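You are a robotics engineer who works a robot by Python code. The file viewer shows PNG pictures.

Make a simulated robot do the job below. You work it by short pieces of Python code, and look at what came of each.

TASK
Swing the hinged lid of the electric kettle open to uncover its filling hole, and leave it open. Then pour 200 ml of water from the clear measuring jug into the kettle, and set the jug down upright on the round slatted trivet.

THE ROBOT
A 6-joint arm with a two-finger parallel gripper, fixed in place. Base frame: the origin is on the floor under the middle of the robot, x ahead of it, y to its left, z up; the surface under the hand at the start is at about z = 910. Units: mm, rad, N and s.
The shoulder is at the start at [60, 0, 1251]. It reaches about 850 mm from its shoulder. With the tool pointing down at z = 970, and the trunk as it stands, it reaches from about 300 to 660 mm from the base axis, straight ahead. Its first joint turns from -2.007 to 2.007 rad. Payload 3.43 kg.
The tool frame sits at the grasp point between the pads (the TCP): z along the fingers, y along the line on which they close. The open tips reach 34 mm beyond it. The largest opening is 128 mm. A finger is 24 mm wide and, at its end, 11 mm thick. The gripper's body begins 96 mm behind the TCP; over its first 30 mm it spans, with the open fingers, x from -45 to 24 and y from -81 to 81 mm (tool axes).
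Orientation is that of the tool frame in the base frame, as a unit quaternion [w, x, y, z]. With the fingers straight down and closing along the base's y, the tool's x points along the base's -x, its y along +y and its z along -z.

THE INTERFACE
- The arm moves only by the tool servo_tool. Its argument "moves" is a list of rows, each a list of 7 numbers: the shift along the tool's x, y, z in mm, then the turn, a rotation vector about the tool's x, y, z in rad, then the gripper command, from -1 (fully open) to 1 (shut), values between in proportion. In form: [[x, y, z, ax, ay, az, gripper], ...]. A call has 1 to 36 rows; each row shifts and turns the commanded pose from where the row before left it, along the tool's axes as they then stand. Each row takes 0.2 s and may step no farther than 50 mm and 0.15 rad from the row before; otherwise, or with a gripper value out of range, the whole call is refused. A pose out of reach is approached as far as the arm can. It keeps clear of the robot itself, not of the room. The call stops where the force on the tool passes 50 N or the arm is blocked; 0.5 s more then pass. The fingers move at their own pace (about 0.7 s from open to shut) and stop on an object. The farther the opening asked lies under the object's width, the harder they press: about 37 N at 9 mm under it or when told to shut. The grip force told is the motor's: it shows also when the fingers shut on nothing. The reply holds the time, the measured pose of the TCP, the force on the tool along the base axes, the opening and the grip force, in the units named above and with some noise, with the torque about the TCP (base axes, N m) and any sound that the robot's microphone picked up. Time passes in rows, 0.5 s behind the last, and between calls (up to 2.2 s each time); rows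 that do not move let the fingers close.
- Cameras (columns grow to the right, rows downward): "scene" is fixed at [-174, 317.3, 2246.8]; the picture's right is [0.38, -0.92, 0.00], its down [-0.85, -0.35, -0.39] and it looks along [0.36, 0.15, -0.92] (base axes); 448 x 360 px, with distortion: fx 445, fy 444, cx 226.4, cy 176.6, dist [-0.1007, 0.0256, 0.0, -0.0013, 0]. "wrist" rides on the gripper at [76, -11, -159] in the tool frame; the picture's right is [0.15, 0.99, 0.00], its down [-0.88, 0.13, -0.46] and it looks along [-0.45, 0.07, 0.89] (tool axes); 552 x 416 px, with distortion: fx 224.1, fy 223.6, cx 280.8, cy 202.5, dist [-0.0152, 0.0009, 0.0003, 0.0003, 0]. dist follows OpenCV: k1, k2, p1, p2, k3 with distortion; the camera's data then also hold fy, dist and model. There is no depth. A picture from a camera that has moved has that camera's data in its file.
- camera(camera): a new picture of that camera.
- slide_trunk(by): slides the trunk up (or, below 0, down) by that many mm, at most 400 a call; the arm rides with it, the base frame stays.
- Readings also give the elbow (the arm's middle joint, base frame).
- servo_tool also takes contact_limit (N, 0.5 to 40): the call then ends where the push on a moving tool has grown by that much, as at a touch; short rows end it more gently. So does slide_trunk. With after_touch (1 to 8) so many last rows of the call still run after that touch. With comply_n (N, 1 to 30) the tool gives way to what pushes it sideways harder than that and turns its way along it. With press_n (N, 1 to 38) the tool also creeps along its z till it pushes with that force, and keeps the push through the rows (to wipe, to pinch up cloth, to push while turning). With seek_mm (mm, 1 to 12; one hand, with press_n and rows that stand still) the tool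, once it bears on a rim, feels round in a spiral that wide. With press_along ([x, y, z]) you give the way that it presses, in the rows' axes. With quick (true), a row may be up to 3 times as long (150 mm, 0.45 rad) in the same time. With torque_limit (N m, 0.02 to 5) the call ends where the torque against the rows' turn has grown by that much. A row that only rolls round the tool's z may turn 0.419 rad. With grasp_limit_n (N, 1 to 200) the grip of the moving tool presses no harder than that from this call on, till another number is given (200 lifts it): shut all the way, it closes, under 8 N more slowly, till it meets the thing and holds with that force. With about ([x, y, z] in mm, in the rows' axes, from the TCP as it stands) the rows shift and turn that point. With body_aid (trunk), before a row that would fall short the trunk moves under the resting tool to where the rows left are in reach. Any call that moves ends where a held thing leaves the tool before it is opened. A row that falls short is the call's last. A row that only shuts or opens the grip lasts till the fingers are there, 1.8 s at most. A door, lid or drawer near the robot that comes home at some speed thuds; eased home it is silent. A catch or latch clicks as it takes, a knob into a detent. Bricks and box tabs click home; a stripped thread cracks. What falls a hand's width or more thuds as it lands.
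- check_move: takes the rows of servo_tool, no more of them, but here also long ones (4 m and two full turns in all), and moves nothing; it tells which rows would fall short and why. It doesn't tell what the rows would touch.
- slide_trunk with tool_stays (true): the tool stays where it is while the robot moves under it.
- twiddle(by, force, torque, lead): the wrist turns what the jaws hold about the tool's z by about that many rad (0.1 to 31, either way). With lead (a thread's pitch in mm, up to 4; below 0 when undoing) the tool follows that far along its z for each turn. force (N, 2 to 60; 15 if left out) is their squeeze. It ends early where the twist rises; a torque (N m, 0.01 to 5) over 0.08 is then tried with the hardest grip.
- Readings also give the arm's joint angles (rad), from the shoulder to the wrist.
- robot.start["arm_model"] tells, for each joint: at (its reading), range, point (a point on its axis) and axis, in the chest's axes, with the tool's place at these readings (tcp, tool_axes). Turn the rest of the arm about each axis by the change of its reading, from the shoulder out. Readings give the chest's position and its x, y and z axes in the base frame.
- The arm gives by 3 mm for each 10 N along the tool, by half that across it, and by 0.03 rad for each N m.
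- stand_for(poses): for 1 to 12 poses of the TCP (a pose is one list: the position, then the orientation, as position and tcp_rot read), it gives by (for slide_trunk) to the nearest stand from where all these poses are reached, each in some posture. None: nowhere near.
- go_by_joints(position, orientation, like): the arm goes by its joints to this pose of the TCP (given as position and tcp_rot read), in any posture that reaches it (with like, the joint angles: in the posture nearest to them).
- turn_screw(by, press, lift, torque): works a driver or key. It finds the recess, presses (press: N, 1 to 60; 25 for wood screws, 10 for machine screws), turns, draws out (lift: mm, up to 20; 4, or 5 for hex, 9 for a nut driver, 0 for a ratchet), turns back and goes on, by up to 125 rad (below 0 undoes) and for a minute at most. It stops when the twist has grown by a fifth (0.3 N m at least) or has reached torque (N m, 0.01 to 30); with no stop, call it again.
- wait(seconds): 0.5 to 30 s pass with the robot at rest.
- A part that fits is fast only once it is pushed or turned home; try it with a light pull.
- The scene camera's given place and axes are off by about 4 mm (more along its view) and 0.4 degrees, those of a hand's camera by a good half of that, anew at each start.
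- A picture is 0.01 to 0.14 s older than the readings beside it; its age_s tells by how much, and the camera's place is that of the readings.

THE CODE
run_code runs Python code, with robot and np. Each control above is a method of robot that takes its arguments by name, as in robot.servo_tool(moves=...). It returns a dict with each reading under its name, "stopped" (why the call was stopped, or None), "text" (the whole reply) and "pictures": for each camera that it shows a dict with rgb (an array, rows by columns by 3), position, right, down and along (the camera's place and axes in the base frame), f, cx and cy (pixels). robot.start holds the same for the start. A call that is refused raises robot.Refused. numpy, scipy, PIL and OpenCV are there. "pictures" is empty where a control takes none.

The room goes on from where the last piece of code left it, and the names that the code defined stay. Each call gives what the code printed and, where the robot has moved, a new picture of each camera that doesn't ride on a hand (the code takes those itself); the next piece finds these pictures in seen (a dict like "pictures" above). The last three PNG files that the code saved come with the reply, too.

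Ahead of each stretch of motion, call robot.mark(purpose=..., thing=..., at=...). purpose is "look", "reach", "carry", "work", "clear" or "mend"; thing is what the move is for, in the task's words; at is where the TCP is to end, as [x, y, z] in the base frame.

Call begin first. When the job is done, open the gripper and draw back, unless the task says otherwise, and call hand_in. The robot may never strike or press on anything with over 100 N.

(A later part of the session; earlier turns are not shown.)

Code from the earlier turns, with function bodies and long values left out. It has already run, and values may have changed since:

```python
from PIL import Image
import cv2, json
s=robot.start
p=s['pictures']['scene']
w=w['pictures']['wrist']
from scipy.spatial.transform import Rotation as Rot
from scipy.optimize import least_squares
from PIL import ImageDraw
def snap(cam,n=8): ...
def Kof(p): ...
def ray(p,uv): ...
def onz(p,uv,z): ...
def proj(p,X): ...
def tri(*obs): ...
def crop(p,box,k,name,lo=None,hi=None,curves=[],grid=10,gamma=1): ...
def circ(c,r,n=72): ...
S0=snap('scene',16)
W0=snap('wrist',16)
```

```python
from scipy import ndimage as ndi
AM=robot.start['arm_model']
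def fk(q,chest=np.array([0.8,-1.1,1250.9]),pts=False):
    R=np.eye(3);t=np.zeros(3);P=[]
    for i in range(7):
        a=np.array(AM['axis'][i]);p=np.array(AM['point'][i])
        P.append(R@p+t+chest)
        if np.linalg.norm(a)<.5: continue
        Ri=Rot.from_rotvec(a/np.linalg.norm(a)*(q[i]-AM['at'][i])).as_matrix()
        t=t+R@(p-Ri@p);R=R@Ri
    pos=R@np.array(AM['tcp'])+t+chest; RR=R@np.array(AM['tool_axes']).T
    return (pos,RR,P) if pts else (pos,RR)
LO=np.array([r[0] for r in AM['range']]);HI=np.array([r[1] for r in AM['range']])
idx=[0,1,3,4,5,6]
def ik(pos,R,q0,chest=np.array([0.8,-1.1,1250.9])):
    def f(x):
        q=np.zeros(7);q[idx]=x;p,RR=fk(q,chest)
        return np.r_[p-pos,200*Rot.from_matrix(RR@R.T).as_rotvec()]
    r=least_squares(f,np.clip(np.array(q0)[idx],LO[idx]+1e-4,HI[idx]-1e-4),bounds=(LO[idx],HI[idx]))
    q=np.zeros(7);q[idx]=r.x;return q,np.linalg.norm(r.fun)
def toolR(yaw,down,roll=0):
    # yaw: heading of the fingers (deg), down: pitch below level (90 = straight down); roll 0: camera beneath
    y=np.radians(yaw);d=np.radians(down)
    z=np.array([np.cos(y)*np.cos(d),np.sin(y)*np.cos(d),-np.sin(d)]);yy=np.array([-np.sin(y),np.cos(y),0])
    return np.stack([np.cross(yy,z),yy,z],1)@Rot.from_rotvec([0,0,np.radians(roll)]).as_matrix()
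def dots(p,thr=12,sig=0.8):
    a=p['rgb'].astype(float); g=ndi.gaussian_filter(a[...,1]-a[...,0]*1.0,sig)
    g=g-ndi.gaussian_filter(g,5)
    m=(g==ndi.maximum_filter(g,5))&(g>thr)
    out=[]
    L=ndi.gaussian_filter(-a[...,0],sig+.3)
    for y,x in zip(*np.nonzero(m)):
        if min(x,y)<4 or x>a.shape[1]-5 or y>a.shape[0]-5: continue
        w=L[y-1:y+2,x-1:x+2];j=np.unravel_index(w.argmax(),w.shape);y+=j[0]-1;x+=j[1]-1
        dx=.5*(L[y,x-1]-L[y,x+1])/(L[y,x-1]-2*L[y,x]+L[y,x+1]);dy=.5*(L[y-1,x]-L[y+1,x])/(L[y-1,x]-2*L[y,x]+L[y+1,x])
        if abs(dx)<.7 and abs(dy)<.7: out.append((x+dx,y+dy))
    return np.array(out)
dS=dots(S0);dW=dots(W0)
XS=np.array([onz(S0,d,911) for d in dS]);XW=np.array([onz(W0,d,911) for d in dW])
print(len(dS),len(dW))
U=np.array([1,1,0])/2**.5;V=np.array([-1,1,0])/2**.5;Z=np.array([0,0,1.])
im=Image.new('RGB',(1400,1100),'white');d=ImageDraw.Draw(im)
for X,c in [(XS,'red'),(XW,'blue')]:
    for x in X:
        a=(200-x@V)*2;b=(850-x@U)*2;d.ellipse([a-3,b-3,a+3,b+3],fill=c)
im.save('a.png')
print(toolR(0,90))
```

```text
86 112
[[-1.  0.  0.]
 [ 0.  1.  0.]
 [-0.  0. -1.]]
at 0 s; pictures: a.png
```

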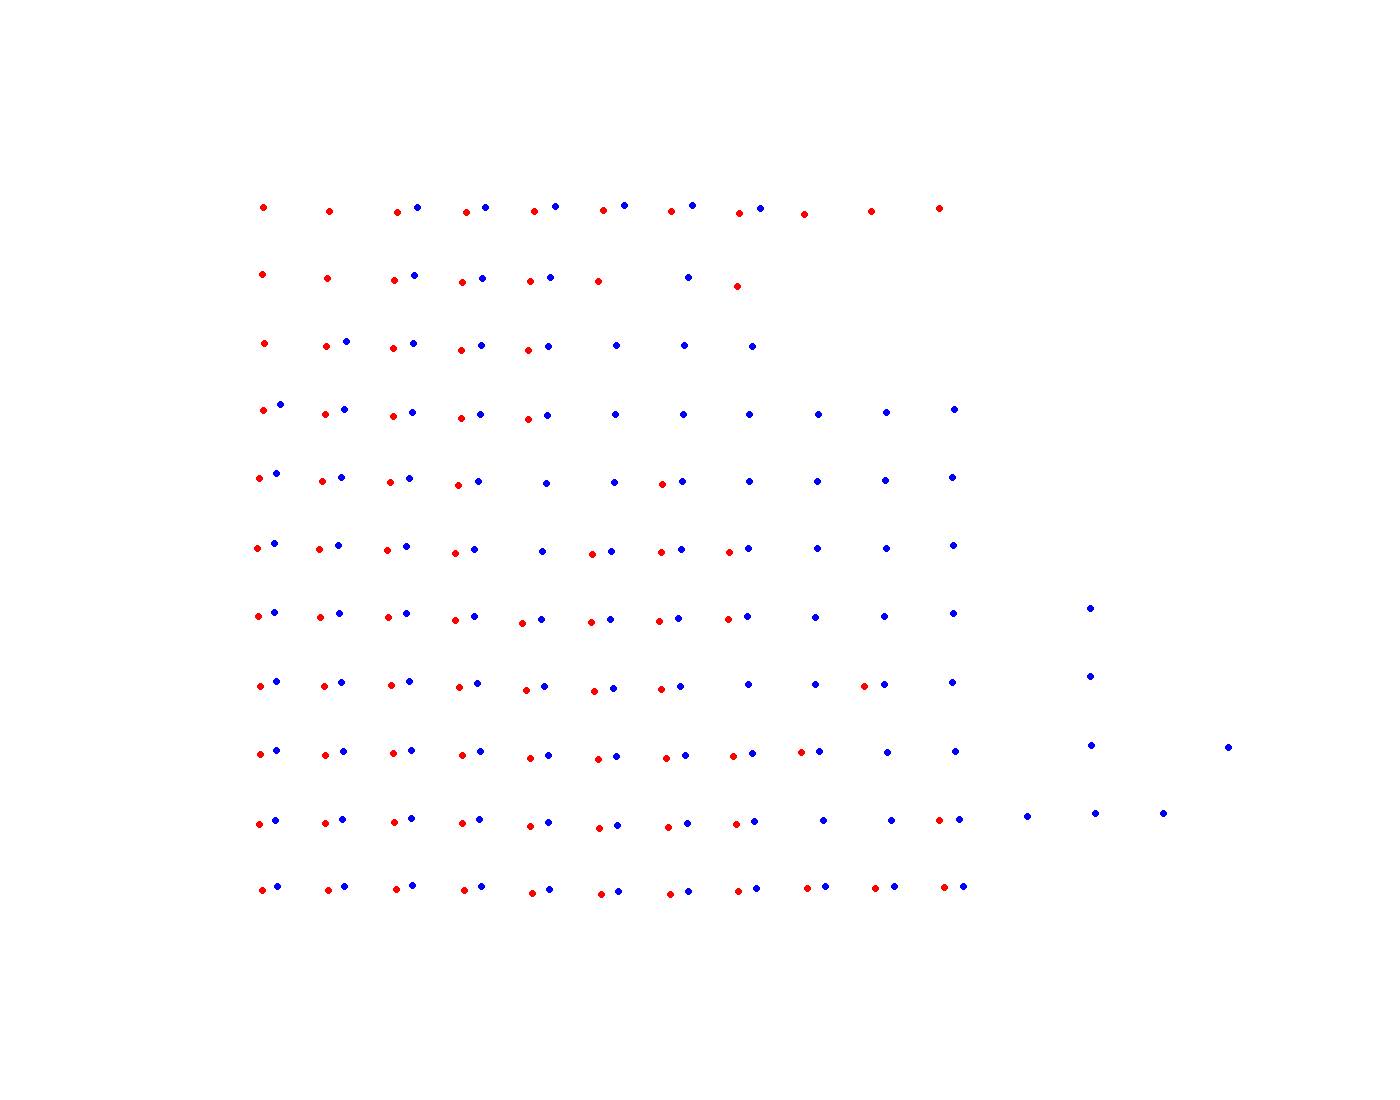

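```python
knob=np.array([328,695,1130.]);hinge=np.array([380,641,1113.])
q0=np.array(robot.start['joint angles'])
for down in [15,30,40]:
  for roll in [0]:
    R0=toolR(45,down,roll);q=np.array([-1.2,.8,0,1.2,0,-.5,0]);print('down',down)
    for a in range(0,121,20):
        Q=Rot.from_rotvec(U*np.radians(a)).as_matrix()
        pos=hinge+Q@(knob-20*R0[:,2]-hinge)
        q,e=ik(pos,Q@R0,q);print(a,q,round(e,1),fk(q,pts=True)[2][5])
```

```text
down 15
0 [-1.412  1.012  0.     1.299  1.034 -0.719 -0.717] 0.0 [ 142.912  509.902 1200.157]
20 [-1.356  0.909  0.     1.428  0.813 -0.662 -0.209] 0.0 [ 167.187  485.628 1220.537]
40 [-1.287  0.838  0.     1.544  0.536 -0.673  0.348] 0.0 [ 194.927  457.889 1227.947]
60 [-1.212  0.808  0.     1.635  0.287 -0.76   0.877] 0.0 [ 222.785  430.031 1221.493]
80 [-1.141  0.823  0.     1.693  0.124 -0.904  1.33 ] 0.0 [ 247.402  405.414 1201.953]
100 [-1.085  0.883  0.     1.712  0.047 -1.07   1.715] 0.0 [ 265.809  387.007 1171.684]
120 [-1.054  0.977  0.     1.691  0.043 -1.228  2.06 ] 0.0 [ 275.784  377.031 1134.336]
down 30
0 [-1.382  0.957  0.     1.162  1.681 -0.512 -1.37 ] 0.0 [ 162.055  529.048 1265.511]
20 [-1.29   0.824  0.     1.357  1.226 -0.29  -0.665] 0.0 [ 202.139  488.967 1281.951]
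40 [-1.183  0.752  0.     1.509  0.134 -0.299  0.658] 0.0 [ 243.781  447.331 1278.016]
60 [-1.076  0.749  0.     1.611 -0.321 -0.556  1.338] 0.0 [ 281.955  409.157 1254.174]
80 [-0.987  0.815  0.     1.657 -0.422 -0.855  1.677] 0.0 [ 312.061  379.05  1213.304]
100 [-0.93   0.939  0.     1.642 -0.411 -1.137  1.937] 0.0 [ 330.468  360.642 1160.336]
120 [-0.916  1.098  0.     1.567 -0.329 -1.372  2.188] 0.0 [ 334.954  356.154 1101.658]
down 40
0 [-1.355  0.993  0.     0.956  2.286 -0.579 -1.985] 0.0 [ 181.212  548.21  1304.204]
20 [-1.243  0.829  0.     1.217  2.472 -0.23  -1.933] 0.0 [ 230.65   498.772 1318.308]
40 [-1.117  0.75   0.     1.4    1.959  0.154 -1.213] 0.0 [ 280.522  448.903 1307.648]
60 [-0.994  0.76   0.     1.511  2.25   0.519 -1.308] 0.0 [ 324.803  404.621 1273.51 ]
80 [-0.897  0.852  0.     1.55   2.352  0.872 -1.202] 0.0 [ 358.159  371.266 1220.012]
100 [-0.842  1.008  0.     1.513  2.454  1.187 -1.056] 0.0 [ 376.565  352.861 1153.606]
120 [-0.839  1.203  0.     1.404  2.595  1.442 -0.871] 0.0 [ 377.801  351.625 1082.302]
at 0 s; pictures: none, as the robot has not moved
```

```python
Rk=toolR(45,20);pre=knob-90*Rk[:,2]+Z*10
qB,e=ik(pre,Rk,[-1.4,.9,0,1.4,1,-.7,-.7]);print(qB,e)
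CAM_T=np.array([76,-11,-159.]);CAM_R=toolR(0,90).T@np.stack([W0['right'],W0['down'],W0['along']],1)
def vcam(pos,R):
    p=dict(W0);p['position']=pos+R@CAM_T;M=R@CAM_R;p['right'],p['down'],p['along']=M.T;return p
for s in np.linspace(0,1,11):
    q=q0+(qB-q0)*s;p,R=fk(q);c=vcam(p,R)
    print(round(s,1),p,R[:,2],c['position'],proj(c,[[220,463,970],knob]).round().tolist())
```

```text
[-1.485  0.758  0.     1.583  1.171 -0.716 -0.78 ] 2.675645738997372e-13
0.0 [ 246.077  281.823 1410.829] [ 0.  0. -1.] [ 170.044  270.763 1569.809] [[353.0, 122.0], [460.0, 200.0]]
0.1 [ 241.167  364.371 1380.699] [-0.025  0.189 -0.982] [ 173.796  306.096 1533.157] [[290.0, 122.0], [373.0, 213.0]]
0.2 [ 228.293  442.202 1357.21 ] [-0.063  0.368 -0.928] [ 173.53   343.975 1493.336] [[229.0, 100.0], [308.0, 212.0]]
0.3 [ 213.439  512.246 1339.177] [-0.091  0.528 -0.844] [ 169.521  383.388 1451.627] [[160.0, 54.0], [254.0, 200.0]]
0.4 [ 201.848  572.355 1324.014] [-0.09   0.663 -0.743] [ 163.001  422.57  1409.064] [[69.0, -32.0], [207.0, 182.0]]
0.5 [ 197.129  620.84  1308.431] [-0.049  0.768 -0.639] [ 155.876  459.144 1366.142] [[-91.0, -212.0], [170.0, 161.0]]
0.6 [ 200.818  656.071 1289.381] [ 0.038  0.837 -0.546] [ 150.13   490.273 1322.843] [[-1597.0, -2002.0], [149.0, 139.0]]
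0.7 [ 212.404  676.332 1265.015] [ 0.166  0.866 -0.472] [ 147.163  512.855 1279.039] [[479429930176.0, 615759506602.0], [152.0, 123.0]]
0.8 [ 229.728  680.033 1235.378] [ 0.324  0.848 -0.419] [ 147.29   523.886 1235.105] [[15446.0, 22864.0], [182.0, 119.0]]
0.9 [ 249.56   666.217 1202.642] [ 0.496  0.781 -0.381] [ 149.57   521.039 1192.468] [[6115.0, 11766.0], [230.0, 129.0]]
1.0 [ 268.198  635.198 1170.782] [ 0.664  0.664 -0.342] [ 151.947  503.39  1153.746] [[580999.0, 2176410.0], [282.0, 154.0]]
at 0 s; pictures: none, as the robot has not moved
```

```python
def quatR(q): return Rot.from_quat([q[1],q[2],q[3],q[0]]).as_matrix()
def Rquat(R): q=Rot.from_matrix(R).as_quat(); return [float(q[3]),float(q[0]),float(q[1]),float(q[2])]
ST={'r':robot.start}
def cur(): r=ST['r']; return np.array(r['position']),quatR(r['tcp_rot'])
def gcmd(w): return float(np.clip(1-2*w/128,-1,1))
def rows_of(poses,g,start=None):
    p,R=start if start is not None else cur();out=[]
    gs=g if np.ndim(g) else [g]*len(poses)
    for (p1,R1),gg in zip(poses,gs):
        out.append([*map(float,R.T@(p1-p)),*map(float,Rot.from_matrix(R.T@R1).as_rotvec()),float(gg)]);p,R=p1,R1
    return out
def ease(n,a=.3):
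    t=np.linspace(0,1,401);v=np.minimum(1,np.minimum(t,1-t)/a);v=.5-.5*np.cos(np.pi*v);s=np.cumsum(v);s=(s-s[0])/(s[-1]-s[0])
    return np.interp(np.arange(1,n+1)/n,t,s)
def line(a,b,n):
    w=Rot.from_matrix(a[1].T@b[1]).as_rotvec()
    return [(a[0]+(b[0]-a[0])*s,a[1]@Rot.from_rotvec(w*s).as_matrix()) for s in ease(n)]
def go(poses,g,start=None,show=True,**kw):
    r=robot.servo_tool(moves=rows_of(poses,g,start),**kw);ST['r']=r;ST['cmd']=poses[-1]
    p,R=cur()
    if show: print(r['text']);print('err',p-poses[-1][0],np.degrees(Rot.from_matrix(R@poses[-1][1].T).as_rotvec()))
    return r
def jpath(poses,show=True,q=None,chest=None):
    q=np.array(ST['r']['joint angles']) if q is None else q;ch=np.array(ST['r']['chest position']) if chest is None else chest;out=[]
    for p,R in poses:
        q,e=ik(p,R,q,ch);out.append(q)
        if show: P=fk(q,ch,True)[2];print(p.round(),q[idx].round(2),round(e,1),'wr',P[5].round(),'el',P[3].round())
    return out
A=(np.array([205,415,1200.]),toolR(66,70))
path=line(cur(),A,11);qs=jpath(path)
c=vcam(*A);print(proj(c,[[220,463,970],knob,[57,589,920]]))
for s in np.linspace(0,1,6): print(fk(qs[-1]+(qB-qs[-1])*s)[0])
robot.mark(purpose='reach',thing='lid of the electric kettle',at=[float(x) for x in knob-20*Rk[:,2]])
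go(path,-1)
W1=snap('wrist',16);S1=snap('scene',16);r1=ST['r']
crop(W1,(0,0,552,416),3,'a.png',grid=50)
```

```text
[ 245.  284. 1408.] [-1.    0.07  1.23 -0.    1.84  0.99] 0.0 wr [ 244.  283. 1659.] el [  91.   46. 1545.]
[ 243.  292. 1396.] [-1.02  0.06  1.29 -0.01  1.77  0.94] 0.0 wr [ 238.  288. 1647.] el [  88.   43. 1545.]
[ 238.  306. 1373.] [-1.06  0.03  1.4  -0.02  1.65  0.86] 0.0 wr [ 226.  296. 1623.] el [  82.   38. 1547.]
[ 233.  323. 1346.] [-1.11  0.02  1.51 -0.04  1.51  0.76] 0.0 wr [ 212.  304. 1595.] el [  78.   34. 1547.]
[ 228.  340. 1318.] [-1.15  0.01  1.61 -0.05  1.37  0.66] 0.0 wr [ 201.  311. 1566.] el [  76.   33. 1548.]
[ 223.  358. 1291.] [-1.18  0.01  1.71 -0.06  1.22  0.55] 0.0 wr [ 191.  318. 1537.] el [  76.   35. 1547.]
[ 217.  375. 1264.] [-1.21  0.03  1.79 -0.07  1.08  0.44] 0.0 wr [ 182.  323. 1507.] el [  76.   40. 1547.]
[ 212.  392. 1237.] [-1.24  0.06  1.85 -0.07  0.94  0.32] 0.0 wr [ 176.  329. 1477.] el [  78.   48. 1545.]
[ 208.  407. 1214.] [-1.25  0.09  1.9  -0.06  0.82  0.21] 0.0 wr [ 172.  334. 1451.] el [  80.   58. 1543.]
[ 205.  414. 1202.] [-1.26  0.11  1.92 -0.05  0.76  0.15] 0.0 wr [ 170.  336. 1438.] el [  82.   64. 1542.]
[ 205.  415. 1200.] [-1.26  0.12  1.93 -0.05  0.75  0.14] 0.0 wr [ 170.  337. 1436.] el [  82.   64. 1542.]
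[[287.05  119.447]
 [262.138 277.437]
 [381.399 145.814]]
[ 205.  415. 1200.]
[ 178.724  509.334 1199.527]
[ 175.209  584.653 1206.245]
[ 194.885  634.014 1208.104]
[ 230.149  651.762 1196.842]
[ 268.198  635.198 1170.782]
Traceback (most recent call last):
  File "code7", line 35, in <module>
    go(path,-1)
    ~~^^^^^^^^^
  File "code7", line 20, in go
    r=robot.servo_tool(moves=rows_of(poses,g,start),**kw);ST['r']=r;ST['cmd']=poses[-1]
Refused: row 4 steps farther than a row can; nothing moved
at 0 s; pictures: scene
```

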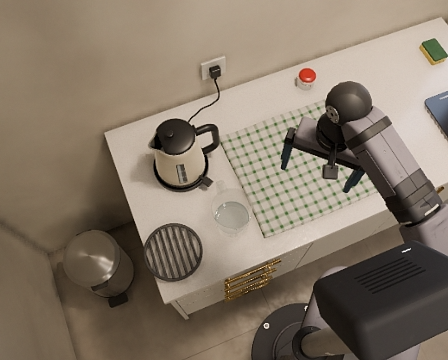

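```python
path=line(cur(),A,13)
robot.mark(purpose='reach',thing='lid of the electric kettle',at=[float(x) for x in A[0]])
go(path,-1)
W1=snap('wrist',16);S1=snap('scene',16);r1=ST['r']
crop(W1,(0,0,552,416),3,'a.png',grid=50)
crop(W1,(230,60,345,200),10,'b.png',lo=120,hi=220)
```

```text
time_s: 3.0
position: [205.2, 416.0, 1198.8]
tcp_rot: [0.146, -0.535, 0.827, 0.095]
contact_force: [-0.5, 0.7, 0.0]
torque: [-0.01, 0.0, 0.03]
width: 127.8
finger_force: 0.1
joint angles: [-1.257, 0.115, 0.0, 1.929, -0.054, 0.752, 0.14]
elbow: [83.3, 63.6, 1538.9]
joints allow a turn about the tool's z of: [2.793, -3.142]
trunk travel left (down, up): [-931.0, 59.0]
chest position: [0.9, -1.0, 1250.9]
chest axes: [[1.0, 0.0, -0.0001], [0.0, 1.0, -0.0001], [0.0001, 0.0001, 1.0]]
err [ 0.2  1.  -1.2] [ 0.074  0.024 -0.192]
at 3 s; pictures: scene, a.png, b.png
```

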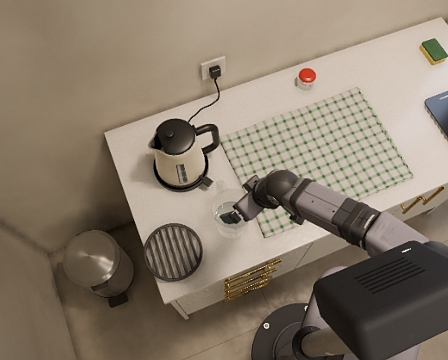

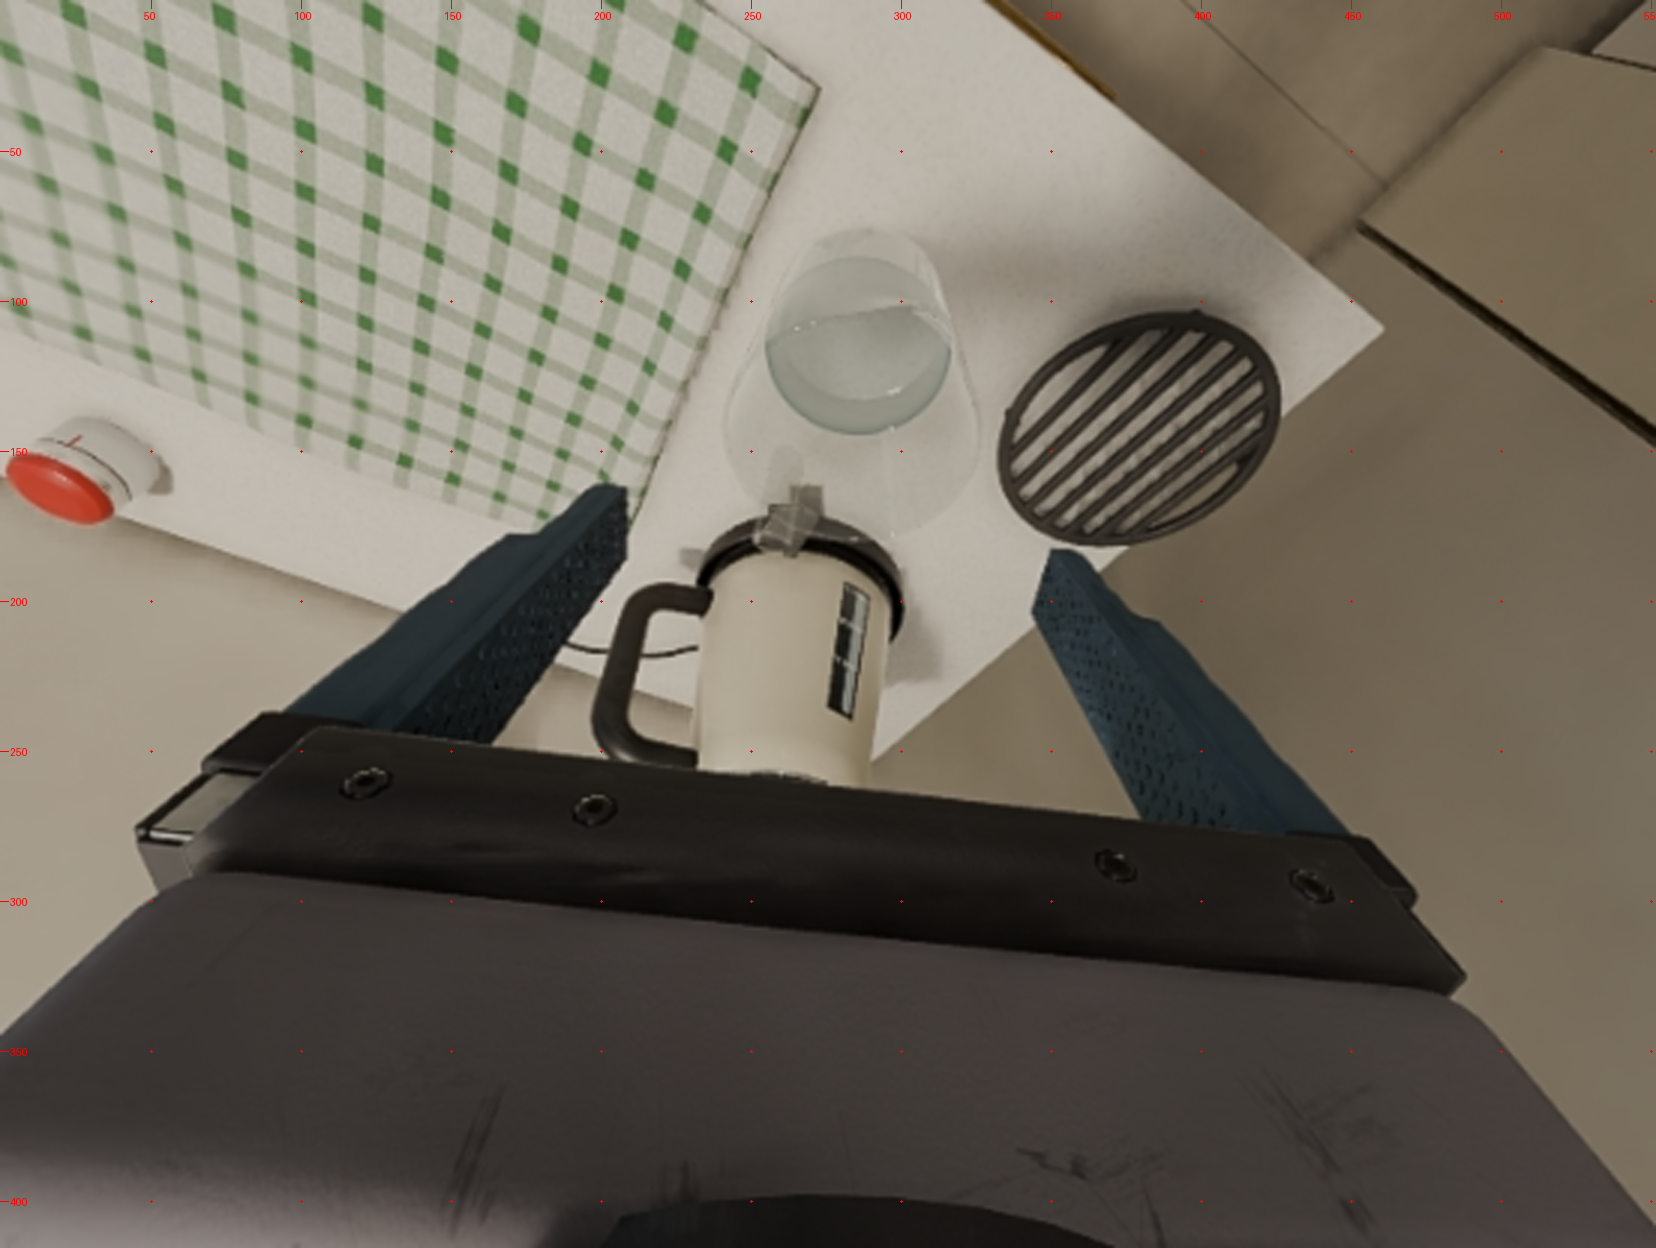

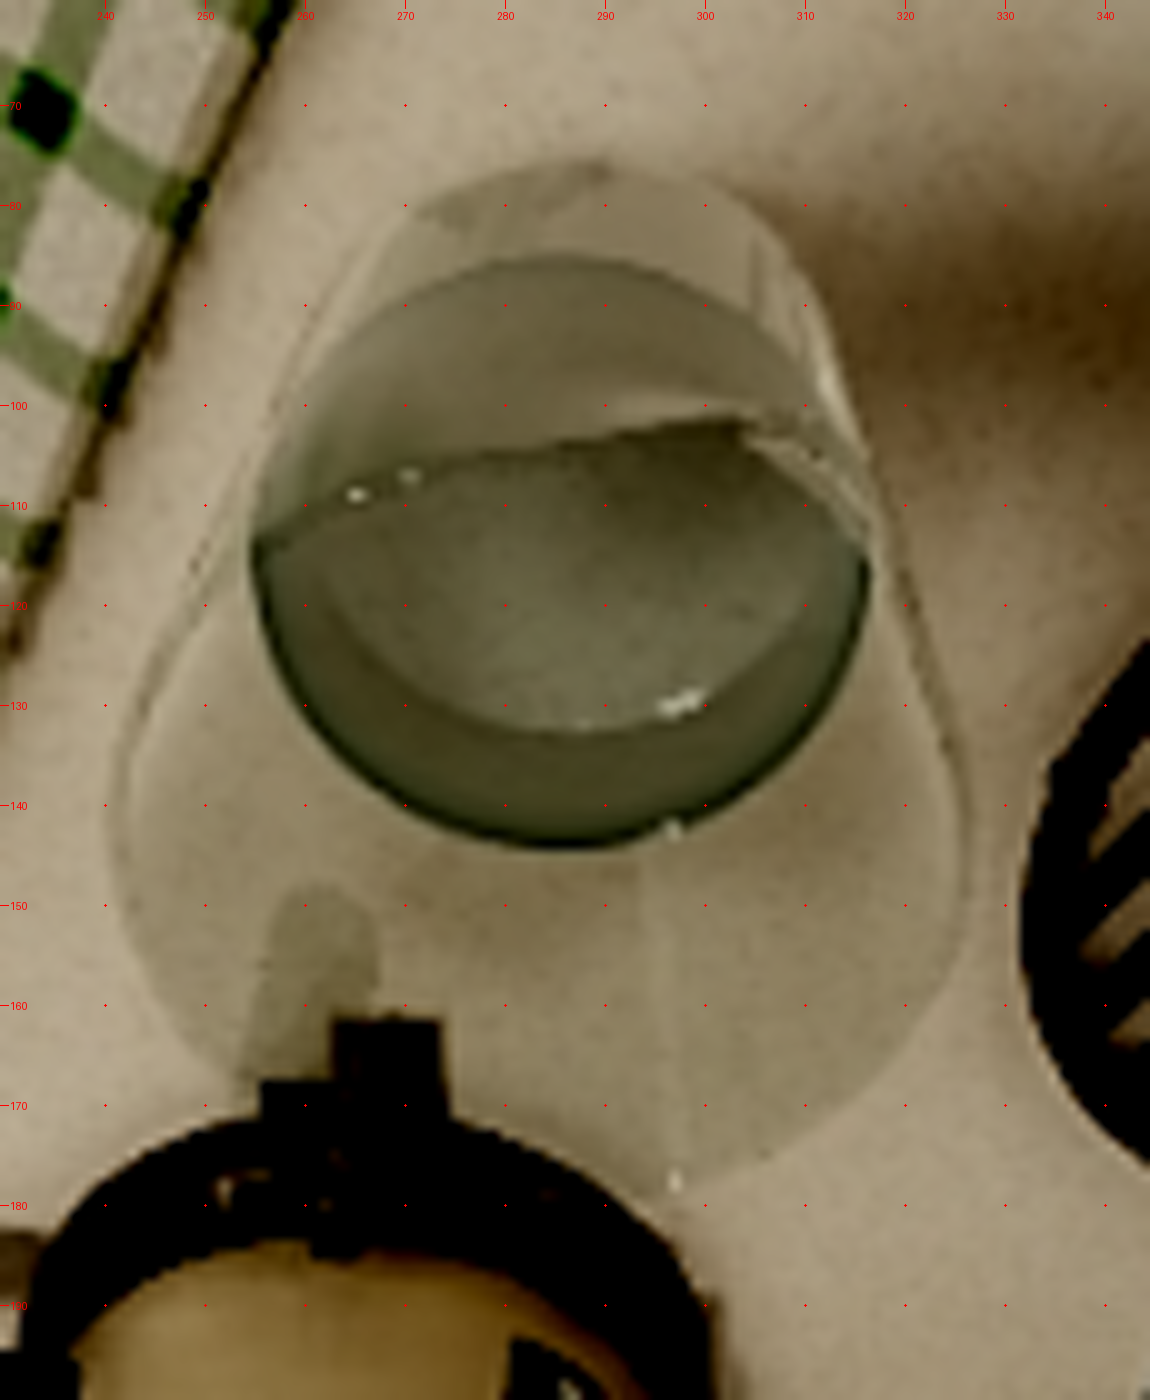

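```python
def dots2(p,z=911):
    us=np.arange(370,790,1.);vs=np.arange(-480,110,1.)
    G=us[:,None,None]*U+vs[None,:,None]*V+z*Z
    uv=proj(p,G.reshape(-1,3)).reshape(len(us),len(vs),2).astype(np.float32)
    front=((G-p['position'])@p['along'])>0.3*np.linalg.norm(G-p['position'],axis=2)
    a=cv2.remap(p['rgb'].astype(np.float32),uv[...,0],uv[...,1],cv2.INTER_CUBIC,borderValue=0)*front[...,None]
    L=ndi.gaussian_filter(-a[...,0],3.0);g=ndi.gaussian_filter(a[...,1]-a[...,0],2.5)
    ok=ndi.minimum_filter(ndi.gaussian_filter(a[...,1],1),23)>75
    m=(L==ndi.maximum_filter(L,15))&(g-ndi.gaussian_filter(g,12)>10)&ok
    out=[]
    for y,x in zip(*np.nonzero(m)):
        if min(x,y)<2 or x>len(vs)-3 or y>len(us)-3: continue
        dx=.5*(L[y,x-1]-L[y,x+1])/(L[y,x-1]-2*L[y,x]+L[y,x+1]);dy=.5*(L[y-1,x]-L[y+1,x])/(L[y-1,x]-2*L[y,x]+L[y+1,x])
        X=(us[y]+dy)*U+(vs[x]+dx)*V+z*Z;out.append((X,proj(p,X)[0]))
    return out
def corr(p,x):
    q=dict(p);M=np.stack([p['right'],p['down'],p['along']],1)
    q['position']=p['position']+M@x[:3];M2=M@Rot.from_rotvec(np.radians(x[3:6])).as_matrix()
    q['right'],q['down'],q['along']=M2.T;return q
views={'S1':S1,'W0':W0,'W1':W1}
D={k:dots2(p) for k,p in views.items()};print({k:len(v) for k,v in D.items()})
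def tracks_of(D):
    T=[]
    for X,uv in D['S1']:
        t={'S1':uv}
        for k in D:
            if k=='S1' or not D[k]: continue
            dd=[np.linalg.norm(Y-(X-8*V)) for Y,_ in D[k]];j=int(np.argmin(dd))
            if dd[j]<9: t[k]=D[k][j][1]
        if len(t)>1: T.append(t)
    return T
def rays(p,uv):
    x=cv2.undistortPoints(np.array(uv,float)[:,None],Kof(p),np.array(p['dist'],float))[:,0]
    d=x[:,:1]*p['right']+x[:,1:]*p['down']+p['along'];return d/np.linalg.norm(d,axis=1)[:,None]
def bundle(views,T,extra=[],zs=3):
    keys=list(views);TT=T+extra;n=len(TT);wk=[k for k in keys if k[0]=='W']
    I={k:[i for i,t in enumerate(TT) if k in t] for k in keys};UV={k:np.array([TT[i][k] for i in I[k]],float) for k in keys}
    sg=np.r_[np.full(len(T),.25),np.full(len(extra),.4)]
    def cams(x): return {k:(corr(views[k],x[:6]) if k[0]=='S' else corr(views[k],x[6:12]+x[12+6*wk.index(k):18+6*wk.index(k)])) for k in keys}
    def f(x,ret=False):
        C=cams(x);A=np.zeros((n,3,3));b=np.zeros((n,3))
        for k in keys:
            if not I[k]: continue
            d=rays(C[k],UV[k]);w=(C[k]['f']/max(250,C[k]['position'][2]-900))**2;M=w*(np.eye(3)-d[:,:,None]*d[:,None,:]);A[I[k]]+=M;b[I[k]]+=M@C[k]['position']
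        X=np.linalg.solve(A,b[...,None])[...,0]
        res={k:proj(C[k],X[I[k]])-UV[k] for k in keys if I[k]}
        if ret: return C,X,res
        Xc=X[:len(T)];pl=np.linalg.lstsq(np.c_[Xc[:,:2]-Xc[:,:2].mean(0),np.ones(len(T))],Xc[:,2],rcond=None)[0]
        return np.r_[np.concatenate([(res[k]/sg[I[k]][:,None]).ravel() for k in res]),x[:6]/[3,3,5,.3,.3,.3],x[6:12]/[1.7,1.7,3,.17,.17,.17],x[12:]/np.tile([.3,.3,.3,.04,.04,.04],len(wk)),pl[:2]/.002,(pl[2]-912)/zs]
    r=least_squares(f,np.zeros(12+6*len(wk)),loss='soft_l1',f_scale=2,x_scale='jac',diff_step=None)
    C,X,res=f(r.x,True);print(r.x.reshape(-1,6));print({k:round(float(np.std(v)),3) for k,v in res.items()},'z',X[:len(T),2].mean(),X[:len(T),2].std())
    print(X[len(T):]);return C,r.x,X
T=tracks_of(D);print(len(T))
extra=[{'S1':(104.2,132.8),'W0':(488.7,189)},{'S1':(164,303.5),'W1':(461,109)}]
C,cx,X=bundle(views,T,extra)
crop(W1,(190,150,320,270),10,'a.png',gamma=.7)
crop(W1,(325,95,470,190),9,'b.png',gamma=.7)
crop(S1,(90,115,190,315),6,'c.png',gamma=.7)
```

```text
{'S1': 141, 'W0': 144, 'W1': 86}
108
[[ 0.382 -1.336 -2.923  0.149  0.077  0.155]
 [ 2.098 -0.768 -2.154  0.043  0.179 -0.039]
 [ 0.057 -0.004  0.045 -0.005  0.009  0.011]
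 [-0.001 -0.019 -0.066  0.008 -0.    -0.013]]
{'S1': 0.032, 'W0': 0.027, 'W1': 0.036} z 911.7073184009613 2.170682338356395
[[350.553 985.99  911.939]
 [-88.165 551.132 906.179]]
at 3 s; pictures: a.png, b.png, c.png
```

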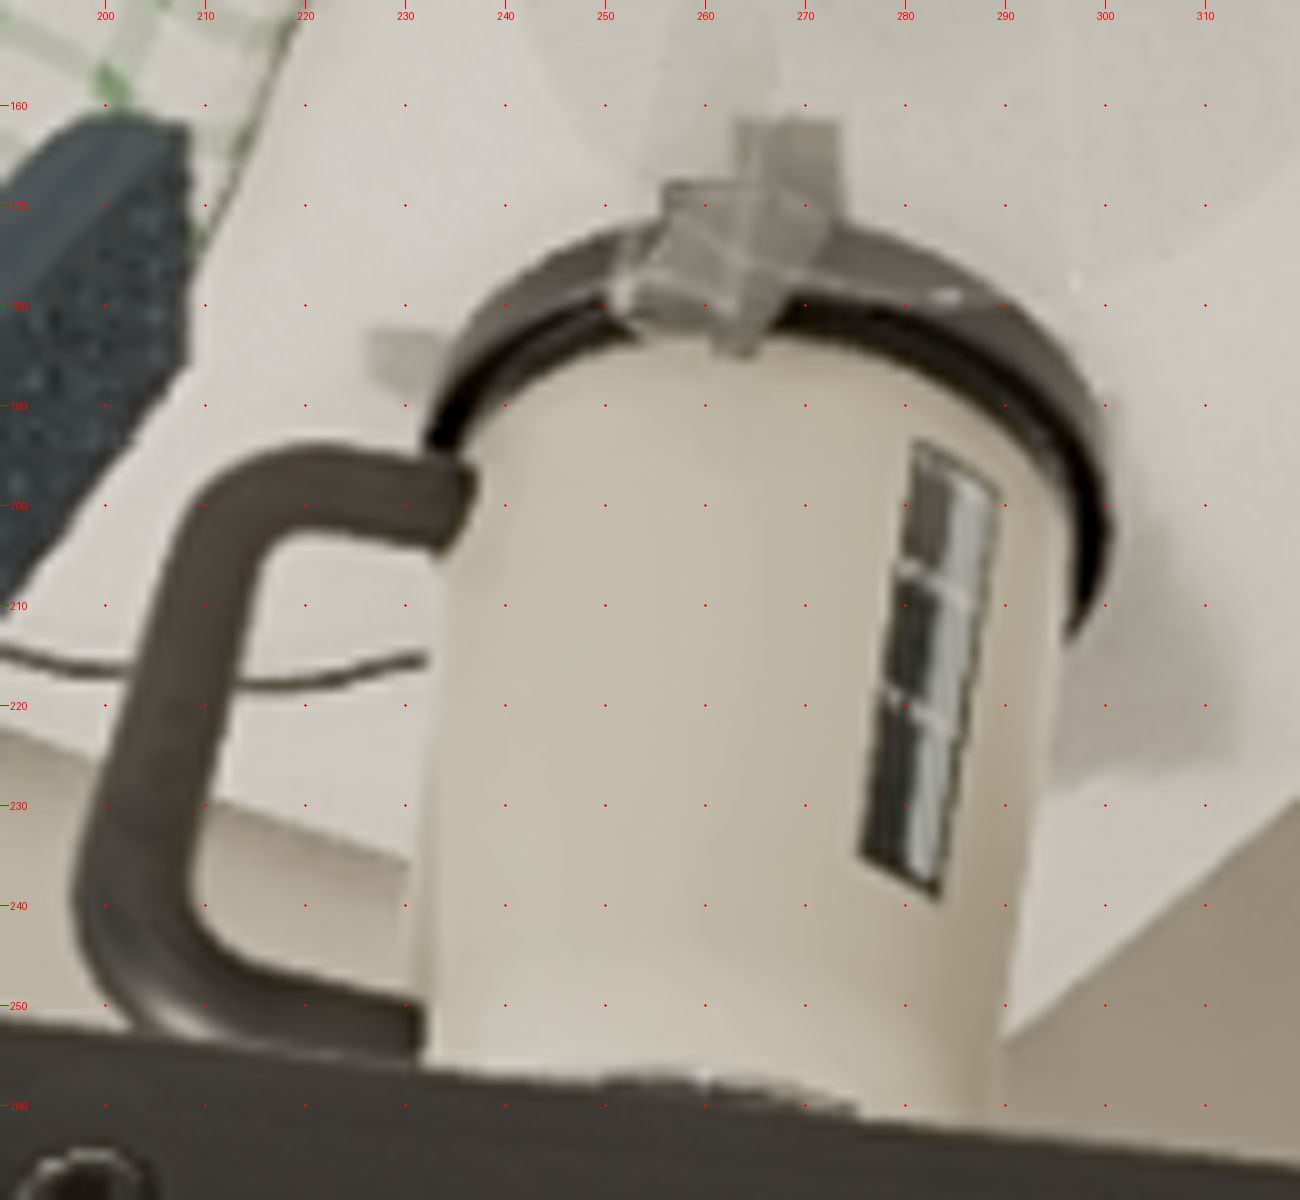

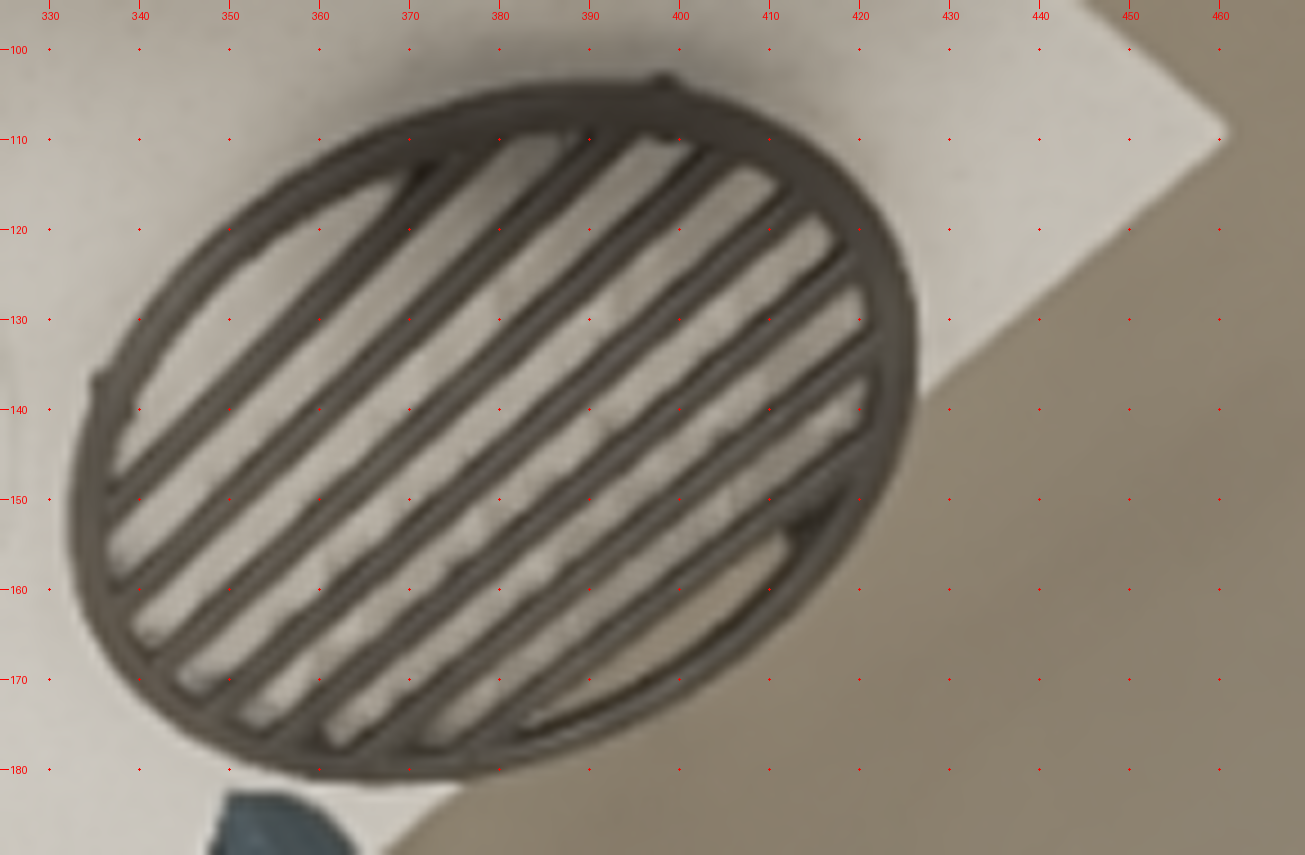

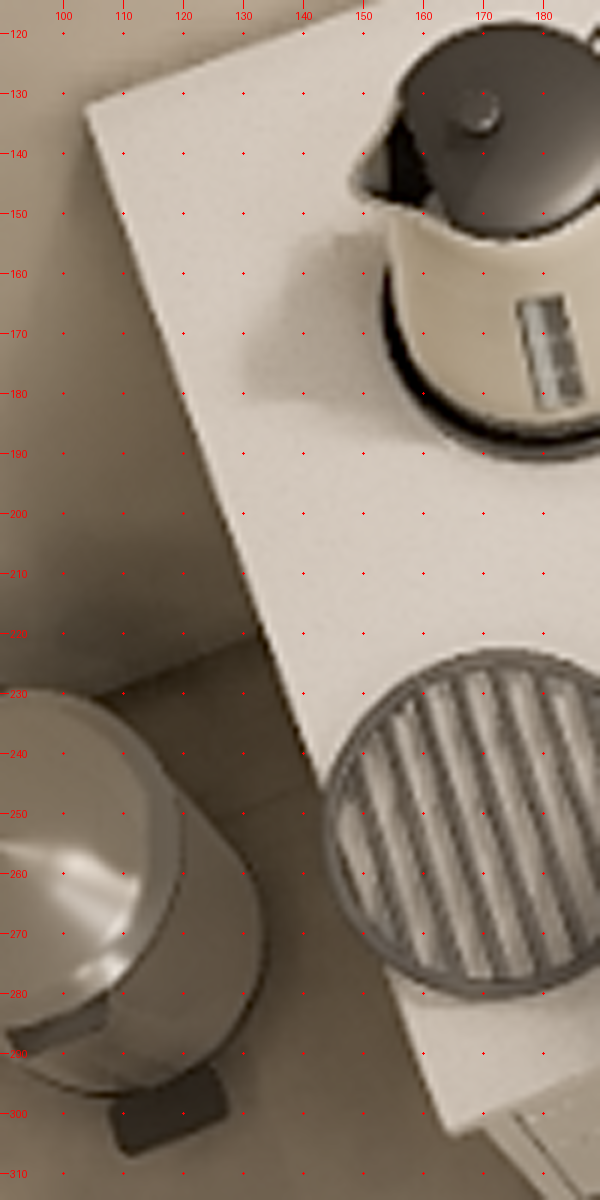

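```python
extra=[{'S1':(103.8,132.2),'W0':(488.7,189)},{'S1':(164.3,304),'W1':(461.3,109)}]
C,cx,X=bundle(views,T,extra,zs=10)
print(np.percentile(X[:len(T),2],[0,10,50,90,100]))
def cS(p): return corr(p,cx[:6])
def cW(p): return corr(p,cx[6:12])
s0,w0,w1=cS(S0),C['W0'],C['W1']
def fitcirc(obs,x0,zfix=None):
    def f(x):
        out=[]
        for p,uvs in obs:
            z=x[2] if zfix is None else zfix
            for uv in uvs:
                P=onz(p,uv,z);d=P[:2]-x[:2];Q=np.r_[x[:2]+d/np.linalg.norm(d)*x[3],z]
                out.append((np.linalg.norm(d)-x[3])*p['f']/np.linalg.norm(P-p['position']))
        return np.array(out)
    r=least_squares(f,x0,loss='soft_l1',f_scale=.4);return r.x,np.std(r.fun).round(2)
wat=[(w1,[(285,85),(270,89),(300,88.5),(254.6,114),(316.7,117),(286,144.8),(270,140.5),(302,140.3),(259,130),(312.7,130)]),(w0,[(353,101.5),(369.3,119),(346,143.3),(360,138.7),(365,108),(366.8,130),(329.3,124)]),(s0,[(231,200.8),(248.6,217),(231,233.6),(243,204.8),(219.5,205.8),(222,231)])]
print('water',fitcirc(wat,[220,463,950,50]))
rim=[(w1,[(240,141),(326.6,143),(244,158.5),(250,166.5),(320,163),(310,173),(300,178),(283,180.3)]),(w0,[(387.3,123),(380,106),(383.5,140),(355,154.7),(345,152.3),(370,100)]),(s0,[(232,187.8),(240,189),(210.4,207),(213,198.7),(251.5,210)])]
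print('rim',fitcirc(rim,[220,463,1030,60]))
base=[(w1,[(287,75.5),(275,78.3),(300,78),(307,83),(268,83.5)]),(w0,[(326.5,125),(329,112),(335,104.5),(348,98.3)]),(s0,[(231,237.5),(222,235),(242,233.5)])]
print('base',fitcirc(base,[220,463,910,60]))
tv=[(w1,[(332,152),(390,103.5),(426.5,133),(367,181.8),(350,118),(410,164),(340,171.5),(420,116)]),(w0,[(375.2,72),(421,19.3),(450.2,51),(404,103.2),(390,35),(430,91.3),(440,26),(380,90.8)]),(s0,[(173,222.5),(202.2,250),(171,281.3),(150,233),(190,274.8),(190,227)])]
print('trivet',fitcirc(tv,[57,589,925,90]))
lid=[(s0,[(175,118),(160,124.5),(190,124),(194.5,137),(190,147),(180,153.8),(173,154.8)]),(w0,[(457,176),(440,181.8),(430,190),(422.7,208),(430,220),(442,223.7),(460,219.2),(470,211)]),(w1,[(255,257),(270,258.8)])]
print('lid',fitcirc(lid,[335,685,1110,60]))
kb=[(s0,[(180,191.8),(160,185),(152.5,167),(208.7,165),(195,187.5)]),(w0,[(410,141.3),(390,149),(374.5,176)]),(w1,[(250,172.7),(240,179.5),(280,173),(290,179),(298.5,190)])]
print('kbase',fitcirc(kb,[335,685,915,85]))
for n,a,b in [('knob',(169.4,132.8),(463.8,204.2)),('hinge far',(192.8,124.8),(425.8,220)),('spout',(148,144.8),(485.5,182)),('lidcut near',(164,151),(464,178)),('lidcut far',(156,130.5),(474.3,205))]:
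    print(n,*tri((s0,a),(w0,b)))
print('jug spout',tri((s0,(236,229)),(w1,(303.5,101)),(w0,(341,104))))
print('handle end',tri((s0,(219,180.5)),(w1,(257,183))))
```

```text
[[ 0.085 -1.576 -2.981  0.139  0.073  0.153]
 [ 2.051 -0.809 -1.849  0.047  0.208 -0.039]
 [ 0.053 -0.003  0.046 -0.005  0.008  0.014]
 [ 0.002 -0.022 -0.064  0.008  0.001 -0.016]]
{'S1': 0.045, 'W0': 0.022, 'W1': 0.051} z 911.0318534534572 2.3279368534819627
[[352.1   989.883 909.122]
 [-88.809 550.817 906.326]]
[894.026 910.064 910.657 912.729 921.379]
water (array([218.852, 461.511, 962.936,  52.049]), np.float64(0.2))
rim (array([ 219.381,  461.787, 1053.777,   59.893]), np.float64(0.4))
base (array([216.22 , 460.879, 923.985,  51.812]), np.float64(0.34))
trivet (array([ 61.63 , 591.211, 920.108,  91.273]), np.float64(0.41))
lid (array([ 334.526,  691.047, 1118.741,   61.195]), np.float64(0.56))
kbase (array([336.319, 692.029, 904.902,  92.051]), np.float64(0.55))
knob [ 325.681  695.049 1150.473] [array([-0.03,  0.03]), array([0.02, 0.06])]
hinge far [ 387.398  652.212 1125.021] [array([ 0.02, -0.13]), array([ 0.03, -0.15])]
spout [ 279.525  744.96  1120.79 ] [array([-0.08,  0.41]), array([0.06, 0.56])]
lidcut near [ 278.894  694.124 1119.524] [array([-0.09,  0.59]), array([0.09, 0.8 ])]
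lidcut far [ 330.856  742.851 1126.779] [array([ 0.13, -0.64]), array([ 0.07, -0.81])]
jug spout (array([180.205, 428.151, 990.078]), [array([1.1, 0.8]), array([ 0.85, -2.  ]), array([2.28, 1.63])])
handle end (array([ 286.943,  529.977, 1035.352]), [array([-0.16,  0.27]), array([-0.53,  0.17])])
at 3 s; pictures: none, as the robot has not moved
```

```python
cv=[circ([219,461.5,963],52),circ([219,461.5,1054],60),circ([219,461.5,909],51)]
crop(w1,(230,60,345,200),10,'a.png',lo=120,hi=220,curves=cv)
crop(w0,(320,88,400,170),15,'b.png',lo=140,hi=215,curves=cv)
crop(s0,(195,165,265,245),16,'c.png',lo=140,hi=215,curves=cv)
for z in [1054,1048,1042]:
    print(onz(w1,(303.5,101),z),onz(s0,(236,229),z),onz(w0,(347,99),z))
```

```text
[ 177.956  404.489 1054.   ] [ 163.297  426.292 1054.   ] [ 164.928  415.345 1054.   ]
[ 178.336  406.943 1048.   ] [ 164.987  426.839 1048.   ] [ 164.909  416.993 1048.   ]
[ 178.716  409.398 1042.   ] [ 166.678  427.385 1042.   ] [ 164.89  418.64 1042.  ]
at 3 s; pictures: a.png, b.png, c.png
```

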